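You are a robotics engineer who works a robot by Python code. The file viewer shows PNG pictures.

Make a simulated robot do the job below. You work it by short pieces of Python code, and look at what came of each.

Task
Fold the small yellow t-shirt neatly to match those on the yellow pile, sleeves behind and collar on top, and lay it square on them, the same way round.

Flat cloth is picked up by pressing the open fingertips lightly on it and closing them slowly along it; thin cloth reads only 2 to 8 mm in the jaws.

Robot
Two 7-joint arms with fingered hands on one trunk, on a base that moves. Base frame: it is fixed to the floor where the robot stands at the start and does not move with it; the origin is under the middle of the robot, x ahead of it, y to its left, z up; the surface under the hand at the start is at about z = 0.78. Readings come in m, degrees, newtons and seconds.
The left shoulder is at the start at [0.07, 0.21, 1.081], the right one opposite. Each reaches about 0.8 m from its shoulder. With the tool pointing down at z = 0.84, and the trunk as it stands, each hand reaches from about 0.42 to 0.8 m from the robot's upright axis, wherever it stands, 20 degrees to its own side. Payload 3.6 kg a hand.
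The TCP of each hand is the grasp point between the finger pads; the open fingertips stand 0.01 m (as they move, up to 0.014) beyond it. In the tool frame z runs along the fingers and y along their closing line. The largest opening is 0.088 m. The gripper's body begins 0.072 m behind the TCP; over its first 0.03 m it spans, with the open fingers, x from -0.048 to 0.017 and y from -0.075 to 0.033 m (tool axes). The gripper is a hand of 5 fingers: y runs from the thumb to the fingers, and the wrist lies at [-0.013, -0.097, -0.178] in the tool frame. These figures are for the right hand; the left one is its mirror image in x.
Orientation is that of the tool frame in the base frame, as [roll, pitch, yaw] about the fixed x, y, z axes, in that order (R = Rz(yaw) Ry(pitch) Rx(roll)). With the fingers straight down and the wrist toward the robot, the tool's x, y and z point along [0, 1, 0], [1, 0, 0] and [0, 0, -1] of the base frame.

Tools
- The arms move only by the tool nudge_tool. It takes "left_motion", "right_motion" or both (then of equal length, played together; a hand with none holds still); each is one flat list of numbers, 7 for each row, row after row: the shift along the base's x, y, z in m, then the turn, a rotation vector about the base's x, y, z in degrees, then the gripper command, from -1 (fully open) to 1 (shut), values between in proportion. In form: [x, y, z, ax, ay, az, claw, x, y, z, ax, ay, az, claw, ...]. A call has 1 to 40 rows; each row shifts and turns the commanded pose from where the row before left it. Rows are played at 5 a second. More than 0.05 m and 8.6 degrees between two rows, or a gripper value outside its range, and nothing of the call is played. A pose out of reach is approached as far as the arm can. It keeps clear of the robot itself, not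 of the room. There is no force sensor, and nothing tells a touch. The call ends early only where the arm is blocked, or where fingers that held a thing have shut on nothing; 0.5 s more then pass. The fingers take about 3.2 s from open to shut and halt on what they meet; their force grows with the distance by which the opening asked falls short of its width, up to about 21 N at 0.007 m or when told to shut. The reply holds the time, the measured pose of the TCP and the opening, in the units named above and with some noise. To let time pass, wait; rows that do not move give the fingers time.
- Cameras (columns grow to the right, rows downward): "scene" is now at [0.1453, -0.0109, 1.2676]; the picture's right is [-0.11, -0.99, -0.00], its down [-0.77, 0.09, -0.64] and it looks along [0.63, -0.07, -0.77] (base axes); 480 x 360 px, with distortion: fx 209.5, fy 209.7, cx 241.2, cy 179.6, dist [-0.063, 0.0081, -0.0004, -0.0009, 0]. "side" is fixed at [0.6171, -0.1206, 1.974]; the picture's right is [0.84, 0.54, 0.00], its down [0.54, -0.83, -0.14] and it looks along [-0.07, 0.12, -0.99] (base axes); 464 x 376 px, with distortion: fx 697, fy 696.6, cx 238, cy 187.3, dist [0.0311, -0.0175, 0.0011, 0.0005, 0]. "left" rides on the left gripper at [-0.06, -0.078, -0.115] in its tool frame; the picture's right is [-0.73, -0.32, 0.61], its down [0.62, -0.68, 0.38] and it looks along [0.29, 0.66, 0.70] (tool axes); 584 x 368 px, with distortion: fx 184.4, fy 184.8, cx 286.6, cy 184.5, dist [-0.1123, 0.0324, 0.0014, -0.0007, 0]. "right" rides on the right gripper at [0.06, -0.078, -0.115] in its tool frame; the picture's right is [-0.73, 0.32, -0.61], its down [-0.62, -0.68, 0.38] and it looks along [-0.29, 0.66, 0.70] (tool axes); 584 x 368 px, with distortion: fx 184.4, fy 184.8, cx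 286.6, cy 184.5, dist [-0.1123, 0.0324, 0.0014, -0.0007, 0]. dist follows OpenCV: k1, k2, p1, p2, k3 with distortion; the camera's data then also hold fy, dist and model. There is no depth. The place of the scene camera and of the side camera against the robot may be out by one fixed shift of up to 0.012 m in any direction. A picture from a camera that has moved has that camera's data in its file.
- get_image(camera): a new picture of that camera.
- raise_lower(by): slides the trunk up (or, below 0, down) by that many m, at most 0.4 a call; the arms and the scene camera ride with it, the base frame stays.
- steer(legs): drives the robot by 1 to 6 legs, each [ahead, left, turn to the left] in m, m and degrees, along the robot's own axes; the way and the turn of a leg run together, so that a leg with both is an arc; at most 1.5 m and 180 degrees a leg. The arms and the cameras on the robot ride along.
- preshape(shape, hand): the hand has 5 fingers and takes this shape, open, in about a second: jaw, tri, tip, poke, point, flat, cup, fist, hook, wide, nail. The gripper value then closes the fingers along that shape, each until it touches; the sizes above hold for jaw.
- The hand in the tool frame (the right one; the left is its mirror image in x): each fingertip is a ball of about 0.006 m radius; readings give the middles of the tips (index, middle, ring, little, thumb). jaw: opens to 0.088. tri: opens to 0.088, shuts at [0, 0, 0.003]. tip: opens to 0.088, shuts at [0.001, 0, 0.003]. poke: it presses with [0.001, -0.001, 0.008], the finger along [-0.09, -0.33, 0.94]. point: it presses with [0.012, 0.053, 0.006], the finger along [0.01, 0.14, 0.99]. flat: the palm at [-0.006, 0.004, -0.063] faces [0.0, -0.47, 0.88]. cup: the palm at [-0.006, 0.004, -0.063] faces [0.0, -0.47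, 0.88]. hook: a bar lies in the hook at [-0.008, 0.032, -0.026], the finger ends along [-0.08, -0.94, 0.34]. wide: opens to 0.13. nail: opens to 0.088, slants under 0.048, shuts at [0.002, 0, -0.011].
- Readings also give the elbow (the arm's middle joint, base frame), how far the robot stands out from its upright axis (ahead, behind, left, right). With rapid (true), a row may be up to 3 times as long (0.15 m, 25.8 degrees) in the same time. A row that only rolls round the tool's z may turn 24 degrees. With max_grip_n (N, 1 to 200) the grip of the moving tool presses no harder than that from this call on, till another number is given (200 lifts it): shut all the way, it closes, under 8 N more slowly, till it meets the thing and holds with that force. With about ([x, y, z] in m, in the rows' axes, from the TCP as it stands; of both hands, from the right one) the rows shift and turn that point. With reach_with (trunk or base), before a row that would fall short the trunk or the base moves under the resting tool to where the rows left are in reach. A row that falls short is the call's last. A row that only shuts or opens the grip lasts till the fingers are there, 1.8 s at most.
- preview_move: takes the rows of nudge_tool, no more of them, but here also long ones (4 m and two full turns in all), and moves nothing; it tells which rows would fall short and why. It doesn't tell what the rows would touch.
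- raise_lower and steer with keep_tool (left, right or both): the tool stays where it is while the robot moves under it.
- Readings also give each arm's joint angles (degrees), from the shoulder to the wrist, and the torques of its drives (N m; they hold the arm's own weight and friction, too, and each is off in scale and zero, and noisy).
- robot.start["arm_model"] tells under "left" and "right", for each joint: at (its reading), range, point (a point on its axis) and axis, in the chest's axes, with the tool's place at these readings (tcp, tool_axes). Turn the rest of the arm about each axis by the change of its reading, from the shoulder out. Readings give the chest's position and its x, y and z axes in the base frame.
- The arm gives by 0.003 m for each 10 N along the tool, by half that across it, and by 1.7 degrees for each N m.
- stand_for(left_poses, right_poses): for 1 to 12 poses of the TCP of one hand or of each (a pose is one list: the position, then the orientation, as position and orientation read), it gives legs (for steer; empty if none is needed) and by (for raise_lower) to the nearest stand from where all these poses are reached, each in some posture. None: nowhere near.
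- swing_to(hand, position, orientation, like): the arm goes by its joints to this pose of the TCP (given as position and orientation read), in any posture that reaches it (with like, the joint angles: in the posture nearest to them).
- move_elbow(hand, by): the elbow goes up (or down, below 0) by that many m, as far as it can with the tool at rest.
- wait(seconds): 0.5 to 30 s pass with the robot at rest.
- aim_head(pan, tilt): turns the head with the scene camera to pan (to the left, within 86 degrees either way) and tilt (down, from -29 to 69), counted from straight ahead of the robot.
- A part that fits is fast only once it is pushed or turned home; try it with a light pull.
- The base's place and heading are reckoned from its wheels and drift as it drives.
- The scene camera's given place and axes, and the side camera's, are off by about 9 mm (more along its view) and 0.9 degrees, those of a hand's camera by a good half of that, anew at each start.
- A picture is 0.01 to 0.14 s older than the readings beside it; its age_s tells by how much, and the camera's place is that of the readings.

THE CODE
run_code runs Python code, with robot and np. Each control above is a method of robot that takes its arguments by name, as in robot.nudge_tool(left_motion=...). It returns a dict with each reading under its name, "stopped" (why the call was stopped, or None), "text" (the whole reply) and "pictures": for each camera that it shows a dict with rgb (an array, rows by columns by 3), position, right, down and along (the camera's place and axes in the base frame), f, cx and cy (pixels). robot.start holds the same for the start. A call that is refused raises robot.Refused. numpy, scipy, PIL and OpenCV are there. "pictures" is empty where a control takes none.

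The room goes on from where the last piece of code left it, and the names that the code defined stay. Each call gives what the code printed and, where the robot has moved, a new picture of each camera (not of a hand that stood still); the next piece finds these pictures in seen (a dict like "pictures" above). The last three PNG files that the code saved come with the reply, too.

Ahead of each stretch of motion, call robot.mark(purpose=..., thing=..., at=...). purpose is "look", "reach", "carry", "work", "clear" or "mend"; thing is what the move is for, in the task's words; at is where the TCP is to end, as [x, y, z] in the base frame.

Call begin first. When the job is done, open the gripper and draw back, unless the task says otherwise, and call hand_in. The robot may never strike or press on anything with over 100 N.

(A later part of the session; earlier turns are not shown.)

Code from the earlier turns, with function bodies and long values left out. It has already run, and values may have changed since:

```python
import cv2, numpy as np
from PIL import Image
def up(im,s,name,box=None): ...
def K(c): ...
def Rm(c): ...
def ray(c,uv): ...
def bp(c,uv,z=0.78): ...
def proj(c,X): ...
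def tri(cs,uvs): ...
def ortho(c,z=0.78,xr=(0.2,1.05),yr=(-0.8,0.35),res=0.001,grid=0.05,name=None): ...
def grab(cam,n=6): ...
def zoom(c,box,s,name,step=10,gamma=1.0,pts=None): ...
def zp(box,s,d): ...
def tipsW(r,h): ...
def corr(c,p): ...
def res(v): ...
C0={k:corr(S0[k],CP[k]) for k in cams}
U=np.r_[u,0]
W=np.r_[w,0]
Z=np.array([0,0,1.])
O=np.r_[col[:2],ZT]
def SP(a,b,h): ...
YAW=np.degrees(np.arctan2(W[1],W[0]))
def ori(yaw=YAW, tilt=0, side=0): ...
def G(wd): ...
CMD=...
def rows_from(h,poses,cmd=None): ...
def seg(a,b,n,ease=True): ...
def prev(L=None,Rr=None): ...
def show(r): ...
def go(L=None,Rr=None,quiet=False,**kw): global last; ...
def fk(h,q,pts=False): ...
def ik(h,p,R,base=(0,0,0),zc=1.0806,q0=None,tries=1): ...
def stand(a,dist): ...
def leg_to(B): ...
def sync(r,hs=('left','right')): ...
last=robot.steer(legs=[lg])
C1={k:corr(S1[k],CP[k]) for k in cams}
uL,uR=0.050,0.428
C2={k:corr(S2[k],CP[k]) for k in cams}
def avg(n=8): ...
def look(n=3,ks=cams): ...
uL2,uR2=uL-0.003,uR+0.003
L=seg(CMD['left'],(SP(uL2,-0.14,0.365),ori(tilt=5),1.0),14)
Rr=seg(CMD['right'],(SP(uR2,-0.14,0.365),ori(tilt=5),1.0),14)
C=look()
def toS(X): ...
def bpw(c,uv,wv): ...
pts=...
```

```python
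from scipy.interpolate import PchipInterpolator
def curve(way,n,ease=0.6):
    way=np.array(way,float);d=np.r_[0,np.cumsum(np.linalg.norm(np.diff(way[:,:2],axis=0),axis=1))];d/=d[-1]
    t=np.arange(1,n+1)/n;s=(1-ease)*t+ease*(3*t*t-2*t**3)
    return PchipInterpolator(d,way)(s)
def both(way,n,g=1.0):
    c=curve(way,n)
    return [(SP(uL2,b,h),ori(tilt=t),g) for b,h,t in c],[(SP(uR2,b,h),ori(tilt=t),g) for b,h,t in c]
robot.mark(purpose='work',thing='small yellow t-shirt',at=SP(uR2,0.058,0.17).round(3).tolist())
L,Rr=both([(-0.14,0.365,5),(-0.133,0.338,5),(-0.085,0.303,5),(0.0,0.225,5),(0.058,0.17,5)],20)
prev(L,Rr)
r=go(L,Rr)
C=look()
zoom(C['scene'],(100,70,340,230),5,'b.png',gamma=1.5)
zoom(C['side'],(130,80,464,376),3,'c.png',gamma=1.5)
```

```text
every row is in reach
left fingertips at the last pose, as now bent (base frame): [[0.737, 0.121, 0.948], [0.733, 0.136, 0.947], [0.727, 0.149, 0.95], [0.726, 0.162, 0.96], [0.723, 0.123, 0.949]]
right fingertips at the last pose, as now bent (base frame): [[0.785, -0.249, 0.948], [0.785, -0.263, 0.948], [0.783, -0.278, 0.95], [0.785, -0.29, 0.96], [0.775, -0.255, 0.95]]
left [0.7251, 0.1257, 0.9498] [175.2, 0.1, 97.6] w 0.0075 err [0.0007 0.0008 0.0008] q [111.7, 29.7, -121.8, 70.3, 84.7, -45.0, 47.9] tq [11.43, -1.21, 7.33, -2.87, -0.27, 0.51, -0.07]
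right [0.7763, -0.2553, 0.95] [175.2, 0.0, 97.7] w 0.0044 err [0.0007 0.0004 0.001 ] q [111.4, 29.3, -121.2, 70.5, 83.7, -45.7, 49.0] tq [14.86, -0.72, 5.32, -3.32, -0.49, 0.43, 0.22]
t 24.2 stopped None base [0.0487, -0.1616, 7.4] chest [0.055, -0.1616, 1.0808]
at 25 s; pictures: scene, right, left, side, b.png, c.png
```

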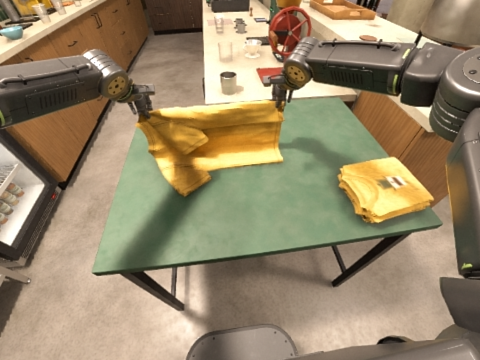

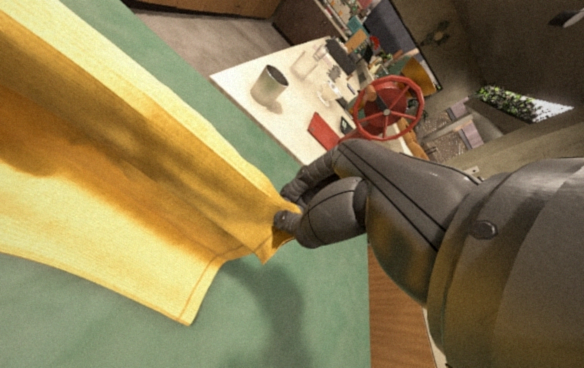

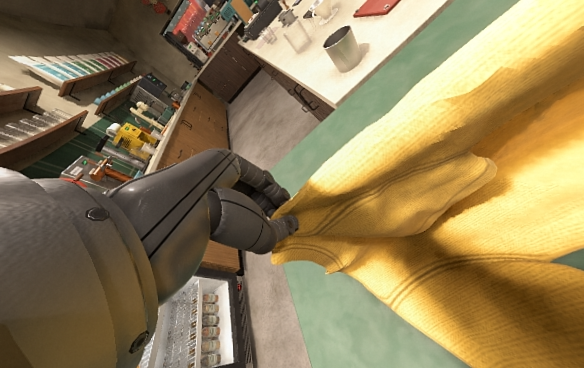

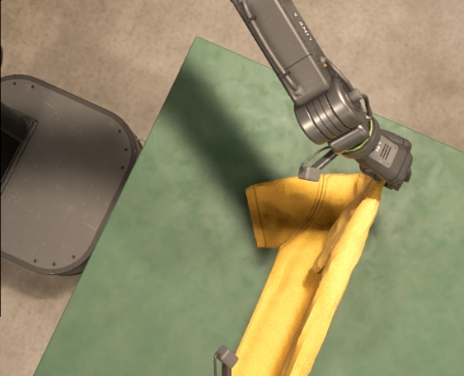

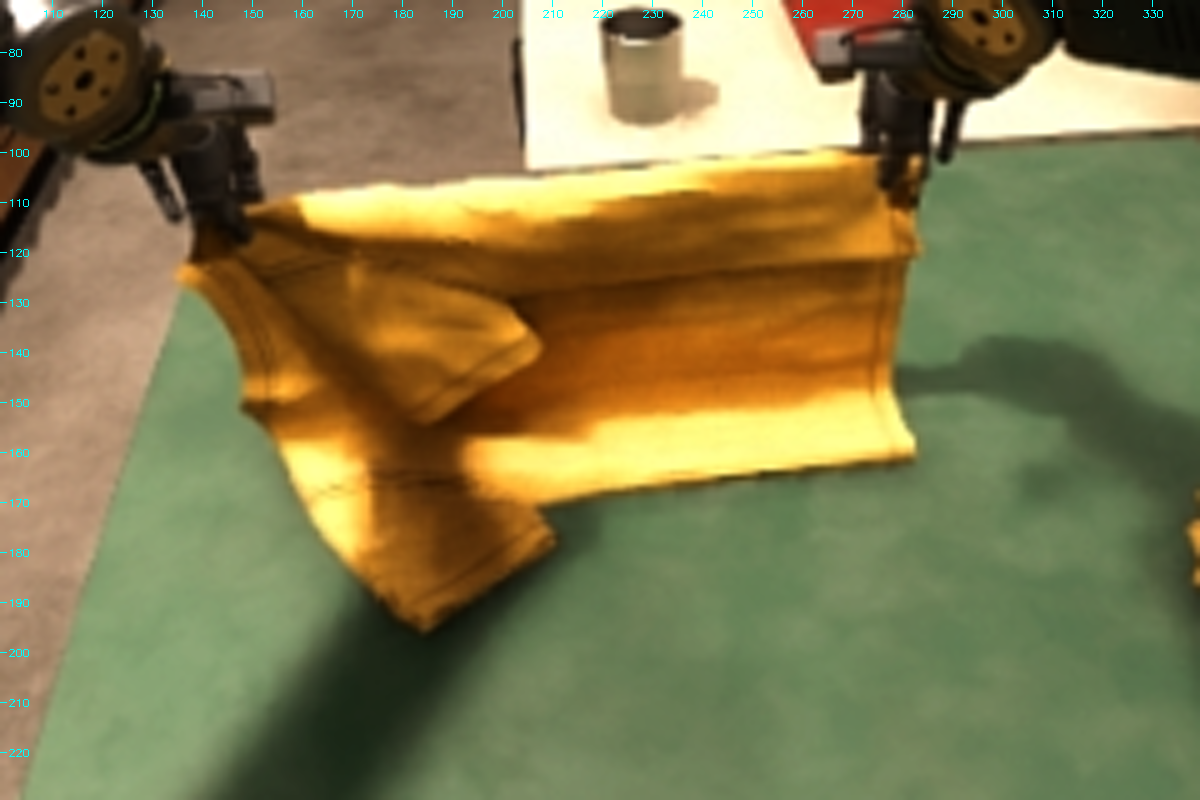

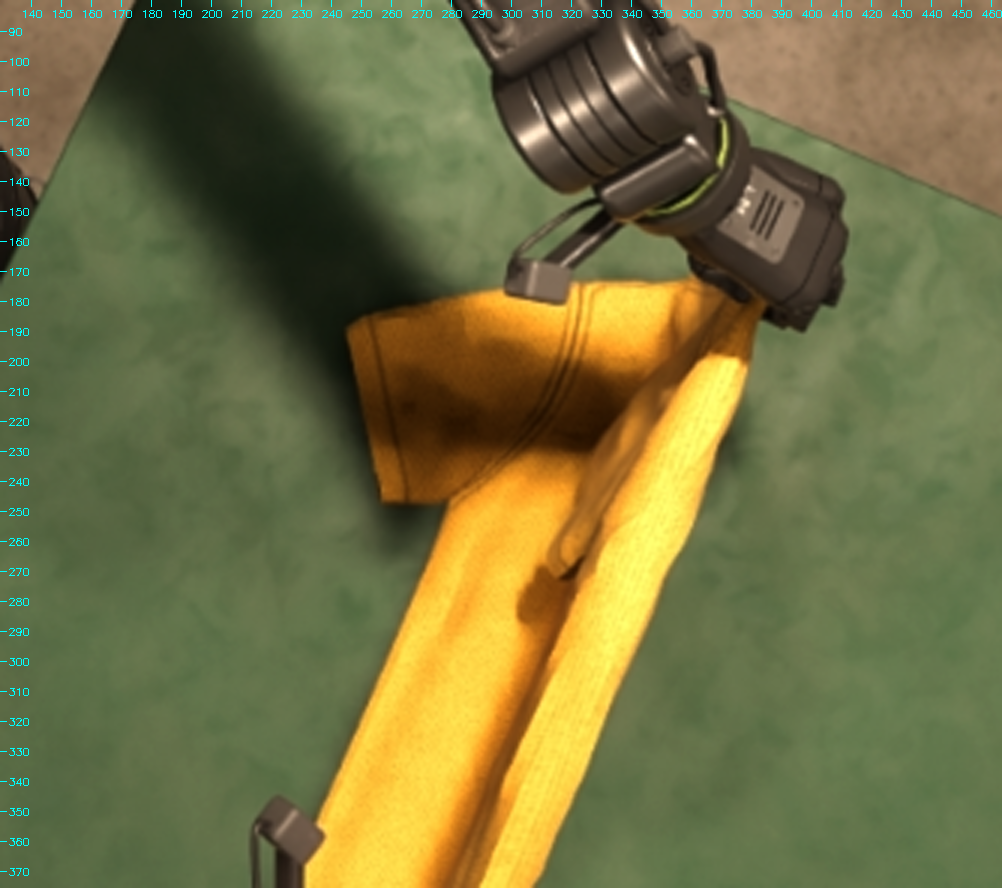

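```python
def orthoS(c,h=0.005,ur=(-0.1,0.55),wr=(-0.3,0.2),res=0.0006,name=None,gamma=1.5,grid=0.05):
    ws=np.arange(wr[1],wr[0],-res);us=np.arange(ur[0],ur[1],res)
    Wg,Ug=np.meshgrid(ws,us,indexing='ij')
    X=O+Ug.reshape(-1,1)*U+Wg.reshape(-1,1)*W+h*Z
    uv=proj(c,X).astype(np.float32)
    im=cv2.remap(np.ascontiguousarray(c['rgb']),uv[:,0].reshape(Wg.shape),uv[:,1].reshape(Wg.shape),cv2.INTER_CUBIC)
    im=(255*(im/255.)**gamma).astype(np.uint8);ov=im.copy()
    for x in np.arange(np.ceil(wr[0]/grid)*grid,wr[1],grid):
        r=int(round((wr[1]-x)/res));cv2.line(ov,(0,r),(im.shape[1],r),(0,0,255),1)
        for q in(im,ov): cv2.putText(q,'%.2f'%x,(2,r-2),0,0.4,(255,255,255),1)
    for y in np.arange(np.ceil(ur[0]/grid)*grid,ur[1],grid):
        r=int(round((y-ur[0])/res));cv2.line(ov,(r,0),(r,im.shape[0]),(0,0,255),1)
        for q in(im,ov): cv2.putText(q,'%.2f'%y,(r+2,12),0,0.4,(255,255,255),1)
    im=cv2.addWeighted(im,0.7,ov,0.3,0)
    if name: Image.fromarray(im).save(name)
    return im
orthoS(C['side'],name='a.png')
ps=zp((100,70),5,dict(fst=(425,633),fa=(536,507),fh=(916,459),nst=(428,425),nsl=(543,348),na=(510,298)))
for k in('fst','fa','fh'): print(k,toS(bp(C['scene'],[ps[k]],0.784)))
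print('fh right',toS(bp(C['right'],[(191,325)],0.784)))
pd=zp((130,80),3,dict(fst=(346,328),fa=(450,502),e=(318,820),nsl=(560,575)))
for k in('fst','fa','e'): print(k,toS(bp(C['side'],[pd[k]],0.784)))
x,e=tri([C['scene'],C['side']],[ps['nsl'],pd['nsl']]);print('nsl',toS(x),e)
x,e=tri([C['scene'],C['left']],[ps['nst'],(418,232)]);print('nst',toS(x),e)
zoom(C['left'],(250,100,584,368),4,'b.png',gamma=1.5,step=20)
```

```text
fst [[ 0.12709106 -0.12378496  0.005     ]]
fa [[ 0.19459554 -0.03116097  0.005     ]]
fh [[ 0.45101574 -0.02079131  0.005     ]]
fh right [[ 0.45629749 -0.01988037  0.005     ]]
fst [[ 0.12509363 -0.12392662  0.005     ]]
fa [[ 0.19163155 -0.02829342  0.005     ]]
e [[ 0.38411959 -0.02309259  0.005     ]]
nsl [[0.20904327 0.03802083 0.07909337]] [array([-0.3,  0. ]), array([-0.2,  0.7])]
nst [[0.12514493 0.04136928 0.01998253]] [array([ 0.3, -0.2]), array([-0.5,  0.9])]
at 25 s; pictures: a.png, b.png
```

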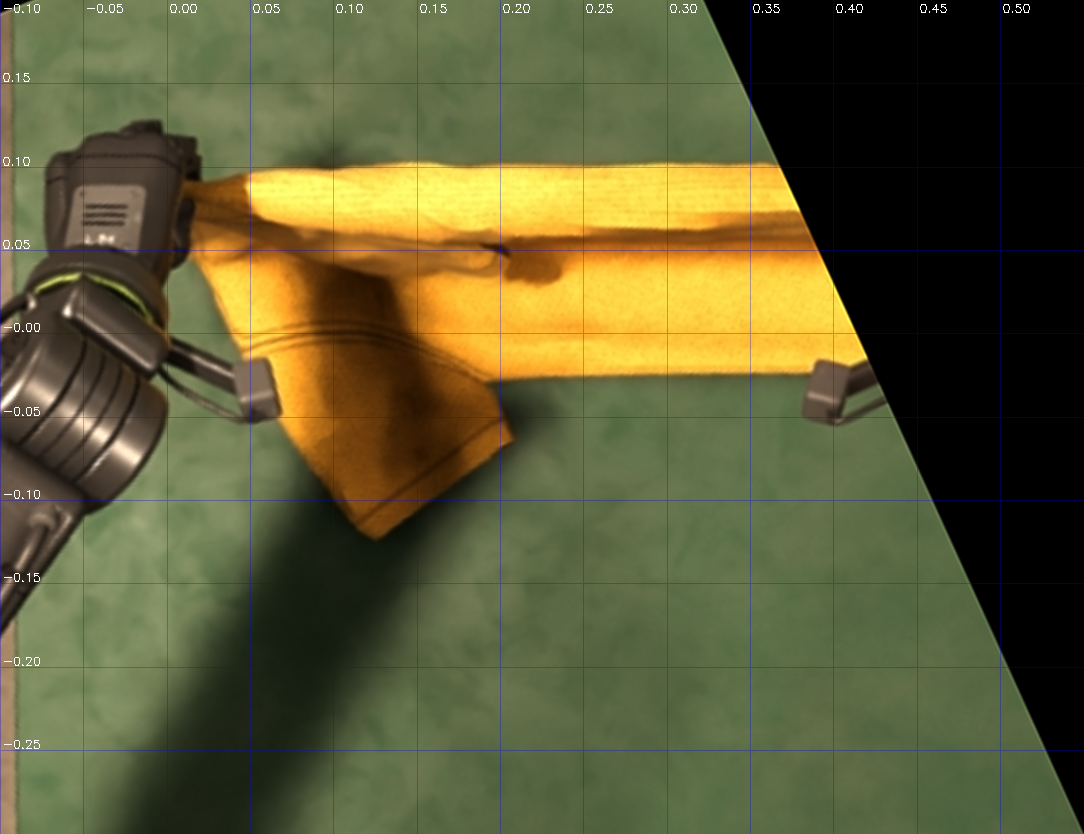

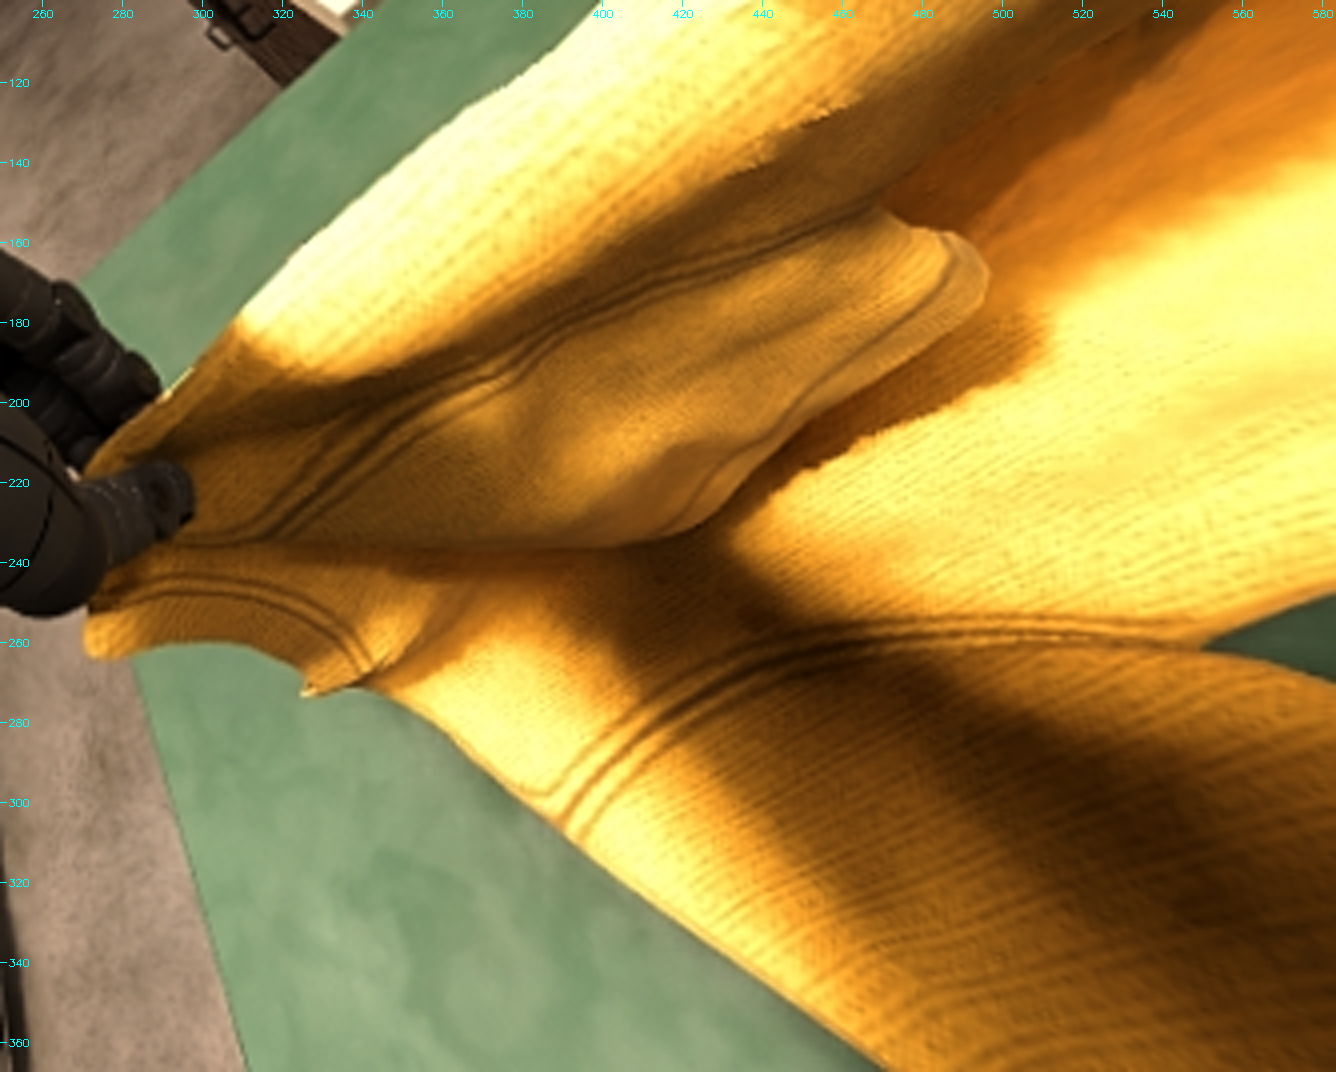

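```python
robot.mark(purpose='work',thing='small yellow t-shirt',at=SP(uR2,-0.114,0.022).round(3).tolist())
L,Rr=both([(0.058,0.17,5),(0.02,0.152,11),(-0.04,0.093,23),(-0.083,0.049,28),(-0.113,0.024,28)],18)
prev(L,Rr)
r=go(L,Rr)
C=look()
orthoS(C['side'],h=0.012,name='a.png')
zoom(C['scene'],(110,120,320,240),6,'b.png',gamma=2)
a=zoom(C['left'],(200,60,584,368),2,None,gamma=1.5,step=20);b=zoom(C['right'],(0,60,384,368),2,None,gamma=1.5,step=20)
Image.fromarray(np.hstack([a,b])).save('c.png')
```

```text
every row is in reach
left fingertips at the last pose, as now bent (base frame): [[0.567, 0.098, 0.806], [0.563, 0.113, 0.805], [0.556, 0.126, 0.806], [0.552, 0.139, 0.815], [0.554, 0.1, 0.803]]
right fingertips at the last pose, as now bent (base frame): [[0.616, -0.272, 0.806], [0.616, -0.286, 0.805], [0.613, -0.301, 0.806], [0.611, -0.314, 0.815], [0.605, -0.278, 0.803]]
left [0.5551, 0.1024, 0.8035] [152.0, 0.3, 97.8] w 0.0075 err [0.0002 0.0003 0.0005] q [87.4, 54.4, -121.6, 122.9, -4.6, -65.6, 110.0] tq [7.46, 0.3, 7.74, 1.49, -0.39, -0.57, -0.11]
right [0.6069, -0.2783, 0.804] [151.8, -0.1, 97.6] w 0.0044 err [0.0008 0.0002 0.001 ] q [88.0, 53.1, -122.3, 122.9, -4.2, -66.8, 110.6] tq [9.42, 1.04, 5.9, 0.94, -0.59, -0.37, 0.19]
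t 28.8 stopped None base [0.0487, -0.1616, 7.4] chest [0.0534, -0.1617, 1.0811]
at 29 s; pictures: scene, right, left, side, a.png, b.png, c.png
```

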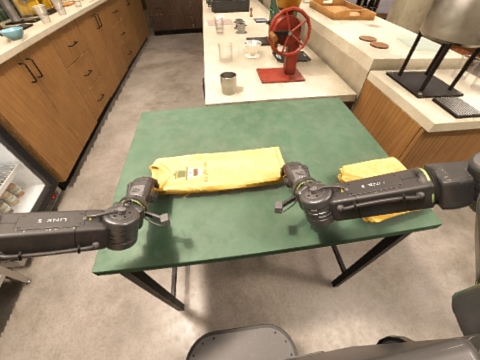

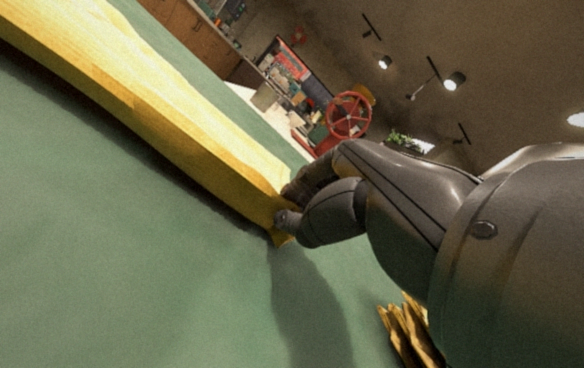

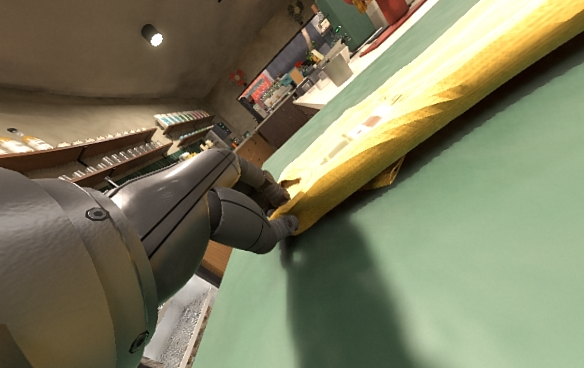

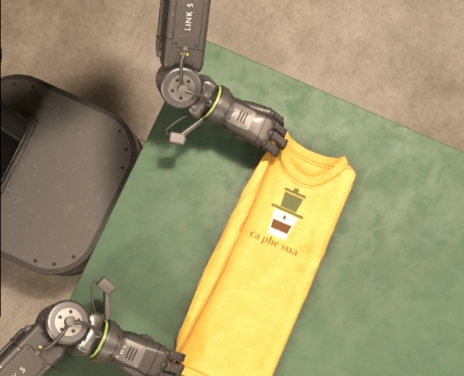

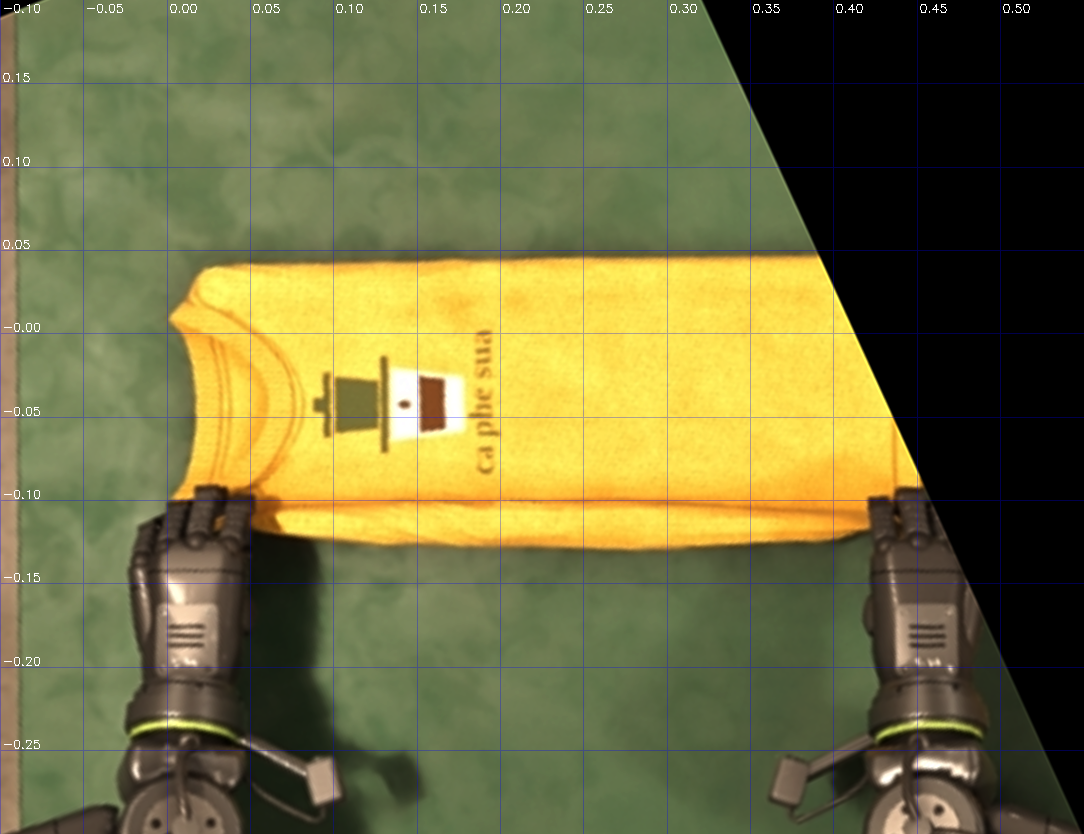

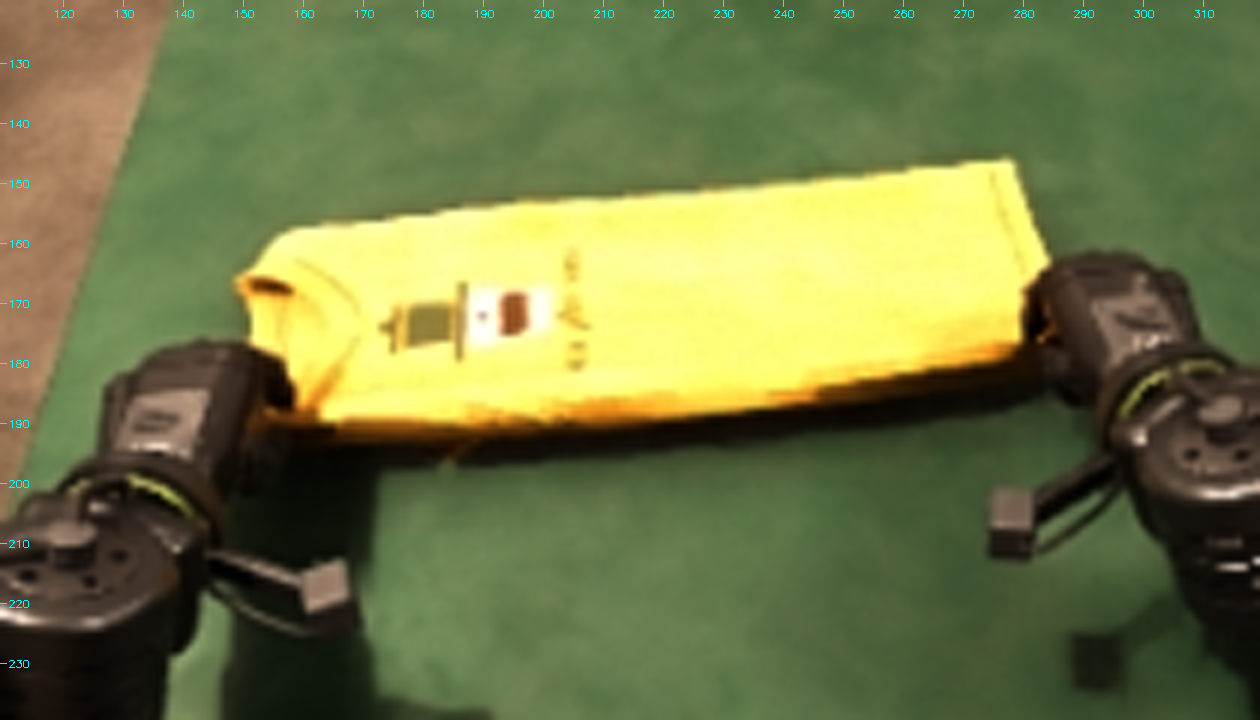

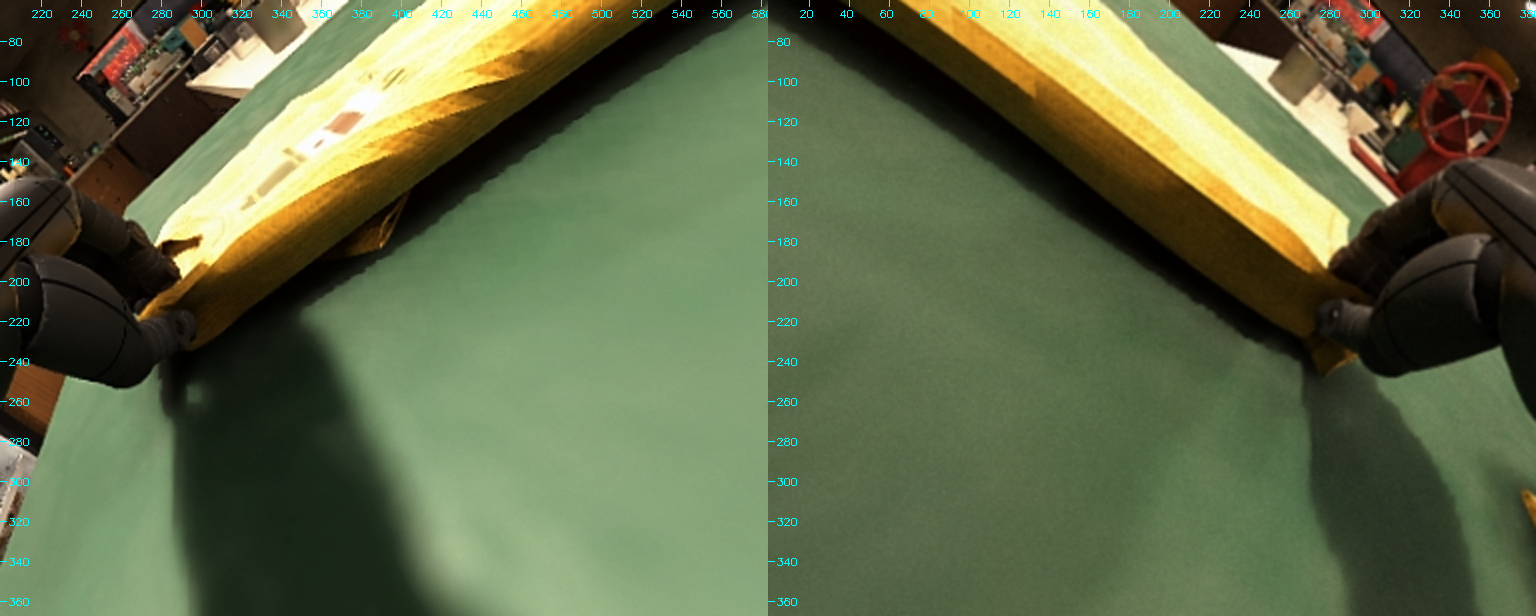

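```python
def pair(b,h,t,g,du=0): return (SP(uL+du*-1,b,h),ori(tilt=t),g),(SP(uR+du,b,h),ori(tilt=t),g)
def chain(h,keys):
    out=[];cur=CMD[h]
    for k,n,e in keys:
        out+=seg(cur,k,n,e);cur=k
    return out
a=pair(-0.116,0.015,28,1.0,0.001)
go(seg(CMD['left'],a[0],3),seg(CMD['right'],a[1],3),quiet=True)
robot.mark(purpose='clear',thing='small yellow t-shirt',at=SP(uR,-0.16,0.10).round(3).tolist())
b=pair(-0.118,0.019,28,G(0.028),0.001);c=pair(-0.138,0.05,25,G(0.036),0.001);d=pair(-0.16,0.10,12,G(0.048),0.001)
r=go(*[chain(h,[(b[i],6,False),(c[i],4,False),(d[i],4,True)]) for i,h in enumerate(('left','right'))])
C=look(6)
orthoS(C['side'],h=0.012,name='a.png')
zoom(C['scene'],(110,120,320,240),6,'b.png',gamma=2)
a=zoom(C['left'],(200,60,584,368),2,None,gamma=1.5,step=20);b=zoom(C['right'],(0,60,384,368),2,None,gamma=1.5,step=20)
Image.fromarray(np.hstack([a,b])).save('c.png')
```

```text
left [0.5089, 0.0946, 0.8799] [167.7, -0.1, 97.7] w 0.0469 err [0.0003 0.0008 0.0009] q [104.4, 60.3, -117.2, 134.0, 33.0, -67.0, 90.9] tq [7.45, -1.62, 8.08, 0.64, -0.26, 0.0, -0.07]
right [0.5592, -0.2824, 0.8797] [167.7, 0.1, 97.5] w 0.0473 err [-0.0001  0.0004  0.0007] q [105.3, 58.8, -118.2, 134.1, 33.0, -67.7, 92.6] tq [9.38, -1.17, 6.07, 0.01, -0.5, 0.09, 0.16]
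t 34.2 stopped None base [0.0487, -0.1616, 7.4] chest [0.0531, -0.1618, 1.083]
at 34 s; pictures: scene, right, left, side, a.png, b.png, c.png
```

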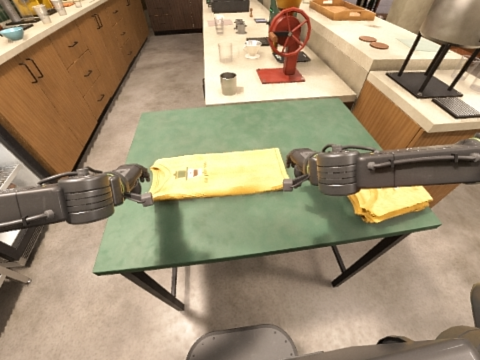

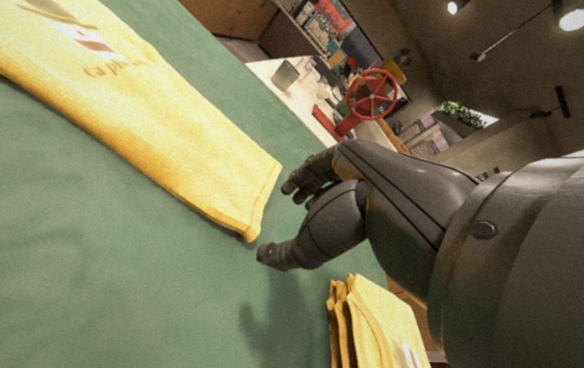

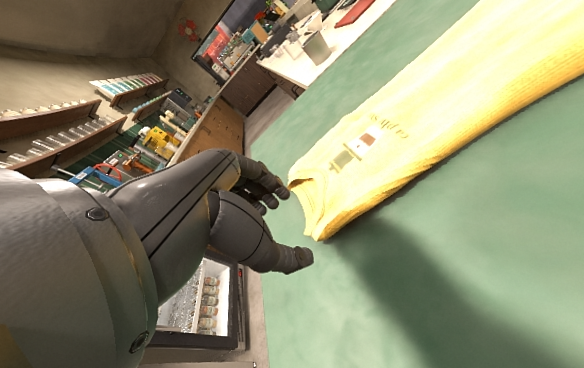

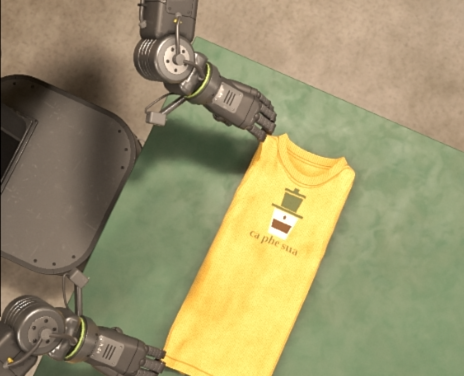

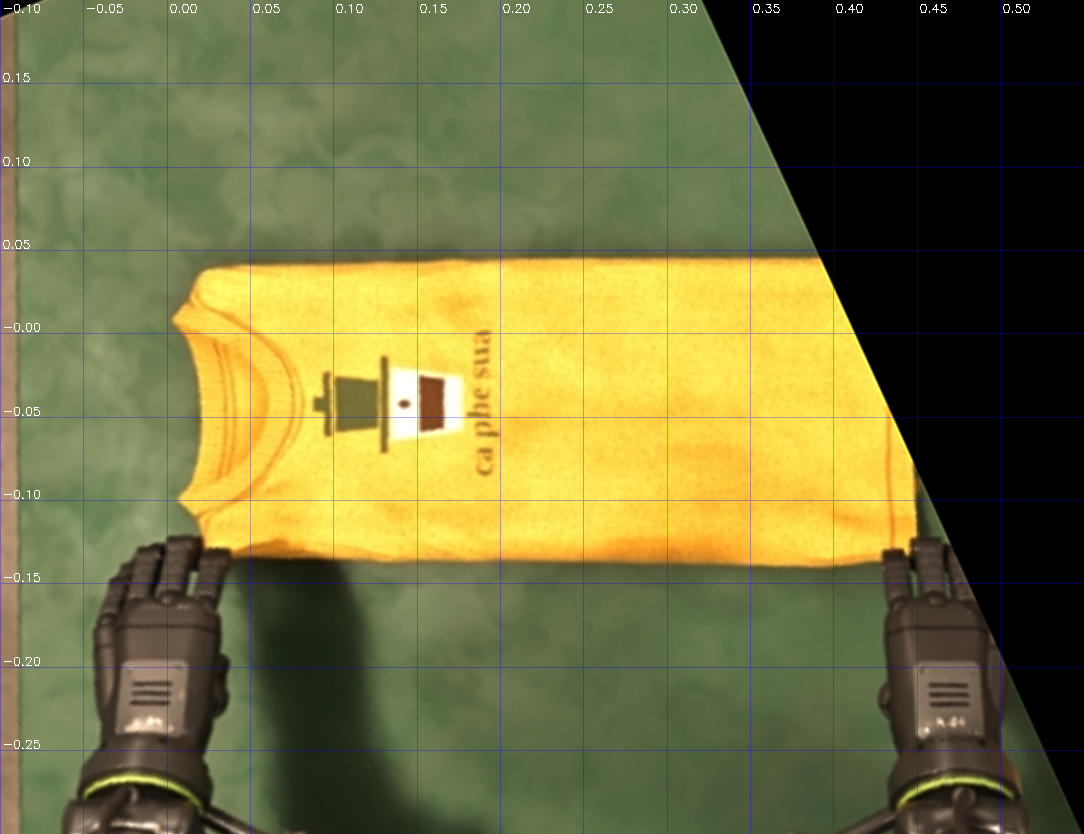

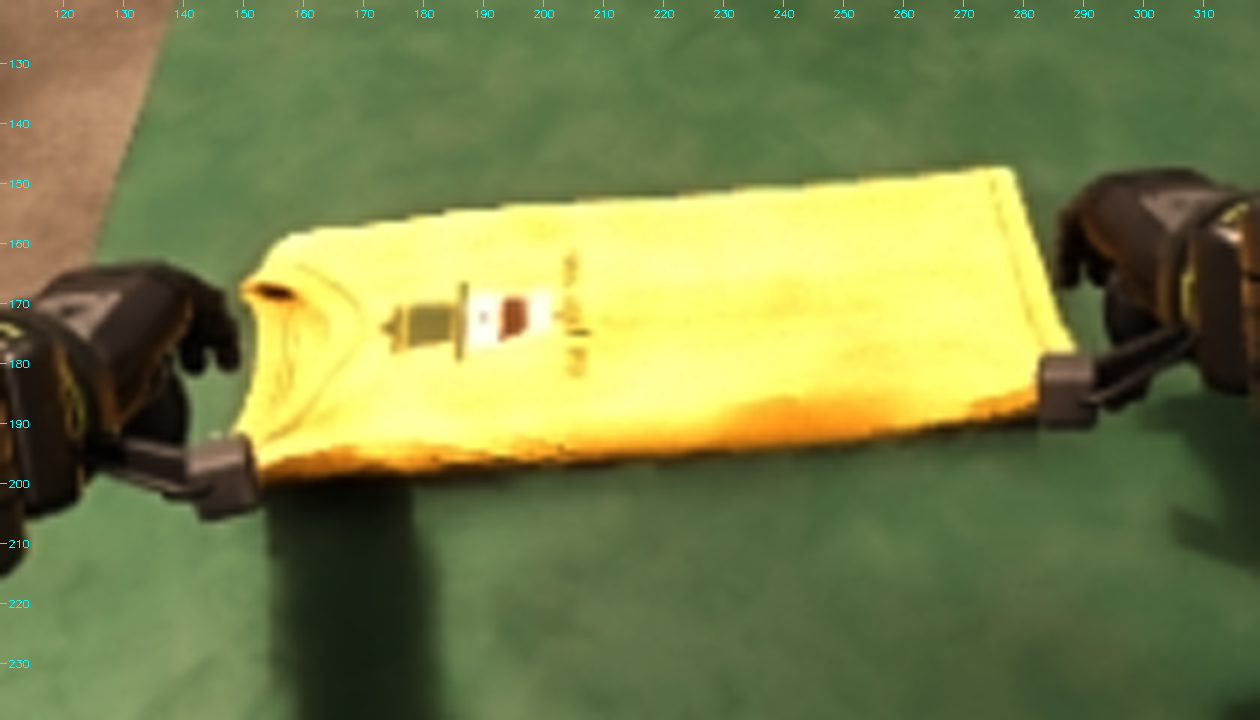

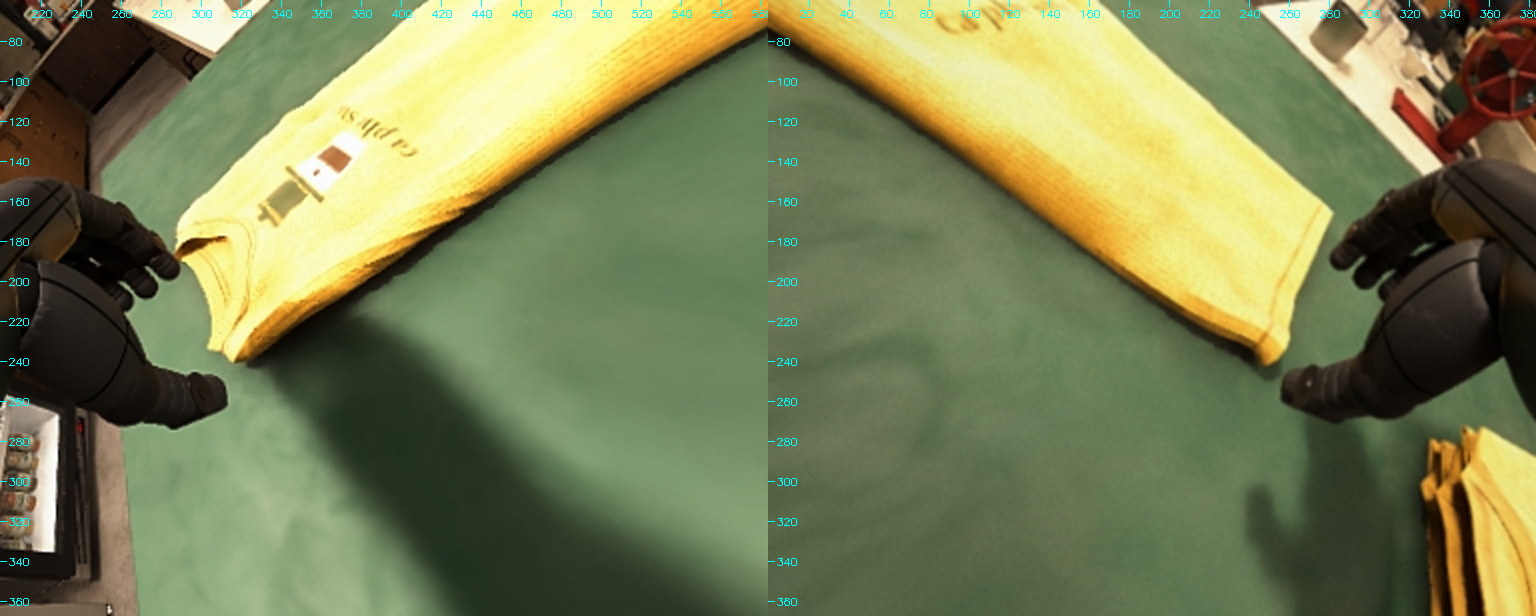

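```python
def track(h,poses,base,zc=1.0806,q0=None):
    q=q0 if q0 is not None else last[h+'_joint angles'];out=[]
    for p,R in poses:
        q,e,m=ik(h,p,R,base,zc,q0=q);out.append((q,e,m))
    return out
um=0.232;wn,wf=-0.116,0.021
for dist in(0.60,0.57,0.54):
  for zc in(1.08,1.2):
    B=stand(0.232,dist);print('dist',dist,'zc',zc)
    for h,sg,b in(('left',-1,wn),('right',1,wf)):
        ps=[(SP(um-sg*-0.1,b,0.08),ori(YAW+sg*45)),(SP(um,b,0.015),ori(YAW+sg*90)),(SP(um,b,0.15),ori(YAW+sg*90)),(SP(um,b,0.29),ori(YAW+sg*90))]
        print('  ',h,[(np.round(q).astype(int).tolist(),round(e),round(m)) for q,e,m in track(h,ps,B,zc)[1:]])
a=ortho(C0['right'],z=0,xr=(-0.4,1.6),yr=(-2.0,0.4),res=0.004,grid=0.2);b=ortho(C1['scene'],z=0,xr=(-0.4,1.6),yr=(-2.0,0.4),res=0.004,grid=0.2);c=ortho(C1['right'],z=0,xr=(-0.4,1.6),yr=(-2.0,0.4),res=0.004,grid=0.2);d=ortho(C0['scene'],z=0,xr=(-0.4,1.6),yr=(-2.0,0.4),res=0.004,grid=0.2)
Image.fromarray(np.vstack([np.hstack([a,b]),np.hstack([c,d])])).save('a.png')
a=zoom(C['right'],(315,260,440,368),6,None,gamma=1.2);b=zoom(C2['right'],(345,260,470,368),6,None,gamma=1.2)
Image.fromarray(np.hstack([a,b])).save('b.png')
```

```text
dist 0.6 zc 1.08
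   left [([90, 28, -111, 93, 114, -38, -41], 0, 36), ([98, 32, -96, 96, 115, -55, -32], 0, 26), ([123, 27, -107, 88, 141, -61, -39], 0, 20)]
   right [([85, 6, -109, 38, 140, -59, -75], 0, 22), ([99, 9, -108, 45, 141, -67, -65], 0, 14), ([114, 1, -124, 29, 164, -81, -67], 3, 0)]
dist 0.6 zc 1.2
   left [([81, 20, -121, 80, 126, -26, -58], 0, 26), ([93, 28, -111, 94, 116, -39, -40], 0, 36), ([101, 31, -96, 96, 118, -56, -32], 0, 25)]
   right [([68, -5, -99, 11, 133, -59, -91], 12, 9), ([81, -10, -104, 2, 139, -78, -85], 11, 0), ([101, 9, -108, 44, 142, -69, -64], 0, 12)]
dist 0.57 zc 1.08
   left [([93, 30, -114, 101, 110, -34, -34], 0, 33), ([101, 34, -99, 104, 114, -51, -27], 0, 30), ([125, 30, -106, 96, 140, -58, -35], 0, 23)]
   right [([86, 14, -106, 56, 131, -53, -65], 0, 28), ([102, 16, -110, 60, 140, -60, -59], 0, 21), ([113, 11, -105, 48, 144, -76, -56], 0, 5)]
dist 0.57 zc 1.2
   left [([81, 23, -122, 88, 114, -23, -47], 0, 25), ([92, 31, -110, 102, 108, -37, -32], 0, 37), ([100, 34, -95, 104, 114, -55, -26], 0, 26)]
   right [([72, 3, -109, 32, 139, -52, -83], 0, 25), ([84, 16, -100, 57, 124, -56, -62], 0, 25), ([104, 16, -109, 60, 141, -62, -59], 0, 19)]
dist 0.54 zc 1.08
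   left [([94, 32, -115, 108, 102, -32, -24], 0, 32), ([102, 36, -99, 112, 111, -49, -21], 0, 32), ([126, 33, -105, 103, 138, -56, -29], 0, 25)]
   right [([87, 20, -107, 68, 127, -48, -58], 0, 33), ([103, 21, -108, 73, 135, -56, -53], 0, 25), ([116, 17, -106, 62, 144, -71, -51], 0, 10)]
dist 0.54 zc 1.2
   left [([80, 26, -121, 95, 99, -22, -33], 0, 26), ([91, 34, -108, 109, 99, -38, -23], 0, 35), ([99, 37, -93, 111, 110, -55, -19], 0, 26)]
   right [([76, 11, -115, 51, 139, -42, -76], 0, 25), ([87, 21, -103, 70, 123, -50, -55], 0, 31), ([107, 20, -111, 72, 139, -57, -54], 0, 24)]
at 34 s; pictures: a.png, b.png
```

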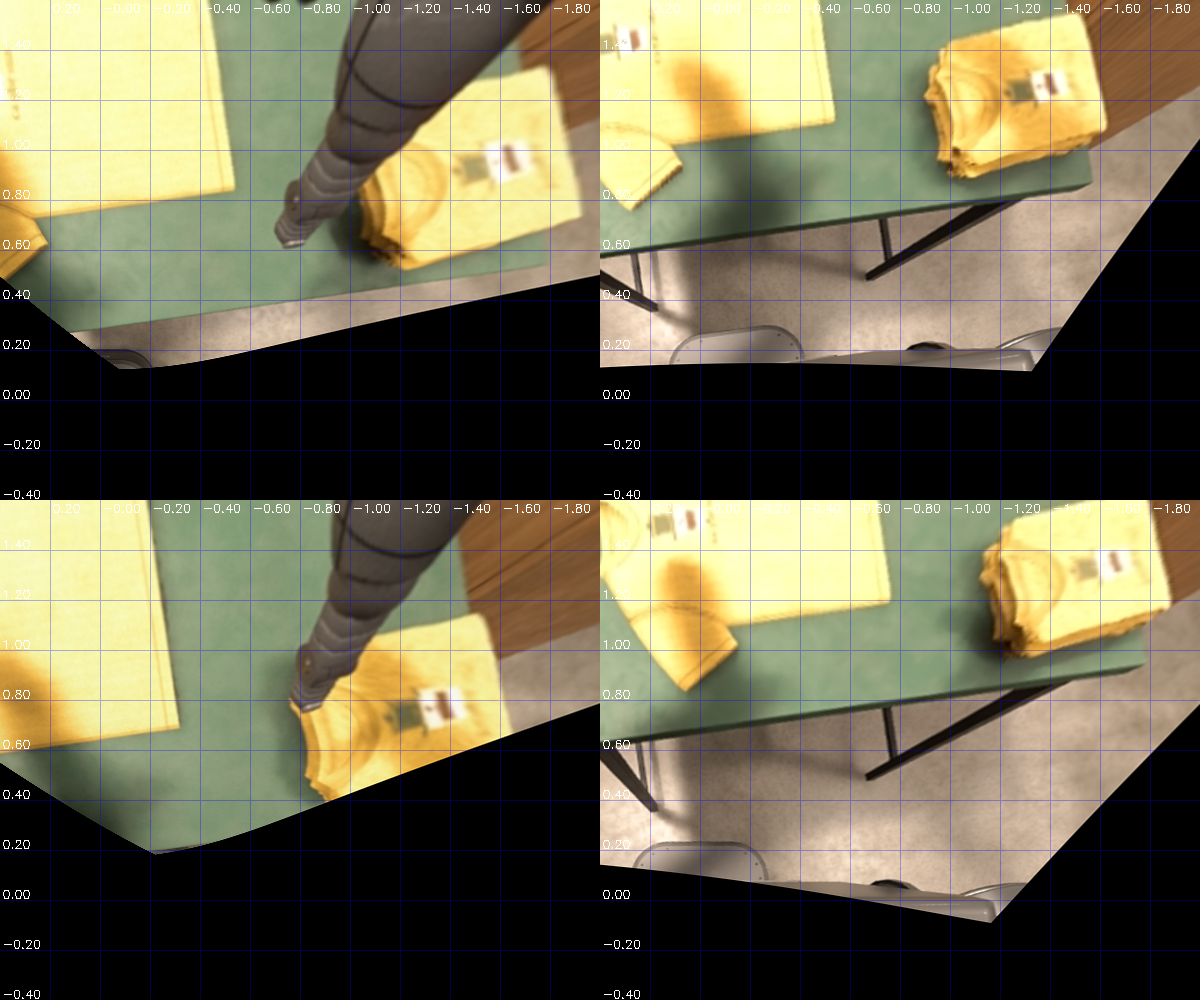

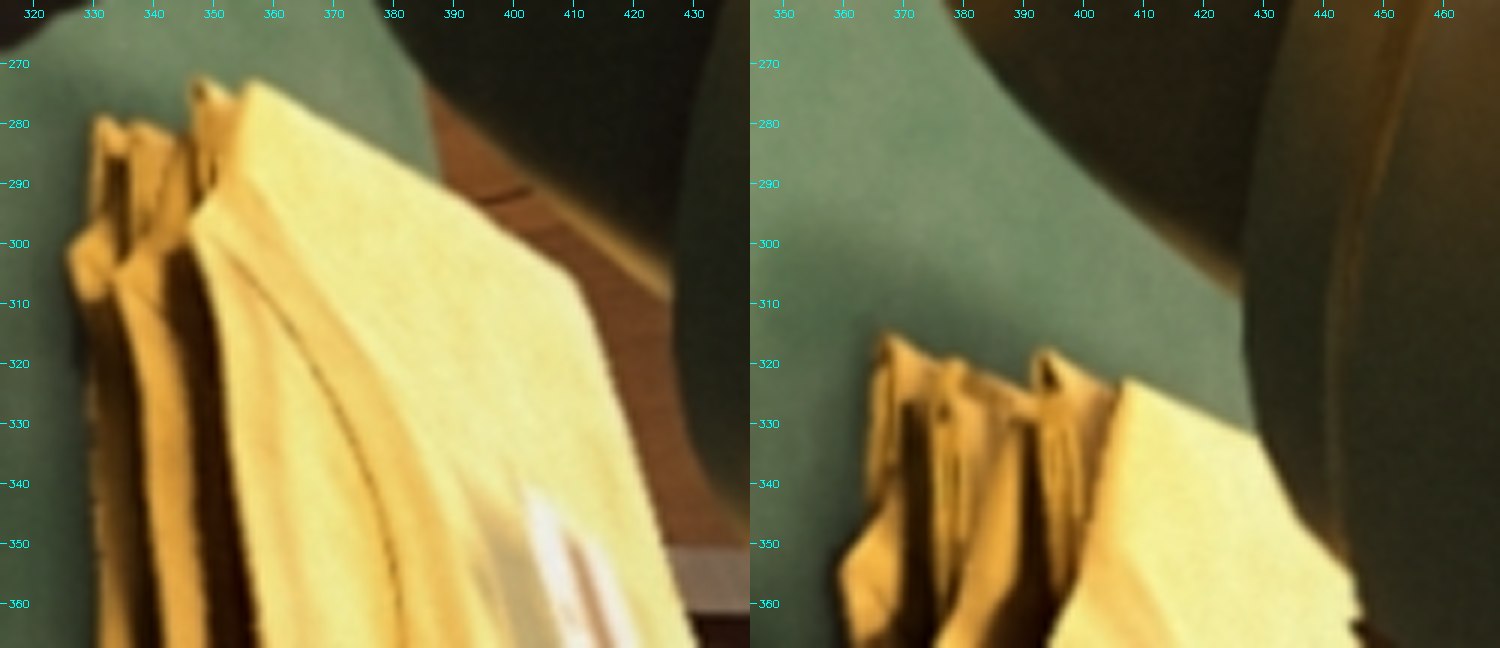

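```python
robot.mark(purpose='reach',thing='small yellow t-shirt',at=SP(um,wf,0.015).round(3).tolist())
B2=stand(0.242,0.56);B2=(B2[0],B2[1],last['robot x, y, heading'][2])
lg=leg_to(B2);print(lg)
last=robot.steer(legs=[lg]);sync(last);show(last)
g1=G(0.056)
OL=lambda t=0,y=0: ori(YAW-90+y,tilt=t)
OR=lambda t=0,y=0: ori(YAW+90+y,tilt=t)
L=seg(CMD['left'],(SP(um,wn,0.05),OL(1.5),g1),15);Rr=seg(CMD['right'],(SP(um,wf,0.05),OR(1.5),g1),15)
p=prev(L,Rr)
L2=L+[(SP(um,wn,0.012),OL(1.5),g1),(SP(um,wn,0.2),OL(0),g1),(SP(um,wn,0.29),OL(0),g1)];R2_=Rr+[(SP(um,wf,0.012),OR(1.5),g1),(SP(um,wf,0.2),OR(0),g1),(SP(um,wf,0.29),OR(0),g1)]
p=prev(L2,R2_)
```

```text
[0.0898526321626334, -0.0007876851670284004, 0.0]
left [0.5978, 0.1066, 0.8789] [167.8, -0.1, 97.7] w 0.0473 err [0. 0. 0.] q [104.4, 60.3, -117.2, 133.9, 33.0, -67.0, 90.9] tq [7.57, -1.36, 8.23, 0.67, -0.38, -0.03, 0.0]
right [0.6483, -0.2707, 0.8789] [168.0, 0.1, 97.5] w 0.0473 err [0. 0. 0.] q [105.3, 58.7, -118.1, 133.8, 33.4, -67.6, 92.4] tq [9.72, -0.75, 6.27, 0.1, -0.62, 0.06, 0.22]
t 35.7 stopped None base [0.1389, -0.1533, 7.6] chest [0.142, -0.1499, 1.083]
every row is in reach
left fingertips at the last pose, as now bent (base frame): [[0.574, -0.112, 0.827], [0.589, -0.11, 0.826], [0.602, -0.108, 0.829], [0.615, -0.108, 0.84], [0.571, -0.051, 0.825]]
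right fingertips at the last pose, as now bent (base frame): [[0.702, -0.034, 0.827], [0.717, -0.032, 0.827], [0.73, -0.03, 0.83], [0.742, -0.027, 0.84], [0.715, -0.093, 0.826]]
every row is in reach
left fingertips at the last pose, as now bent (base frame): [[0.574, -0.112, 1.066], [0.589, -0.11, 1.065], [0.602, -0.108, 1.068], [0.615, -0.109, 1.079], [0.571, -0.051, 1.066]]
right fingertips at the last pose, as now bent (base frame): [[0.702, -0.034, 1.066], [0.717, -0.032, 1.066], [0.73, -0.03, 1.069], [0.742, -0.027, 1.079], [0.715, -0.093, 1.066]]
at 36 s; pictures: scene, right, left, side
```

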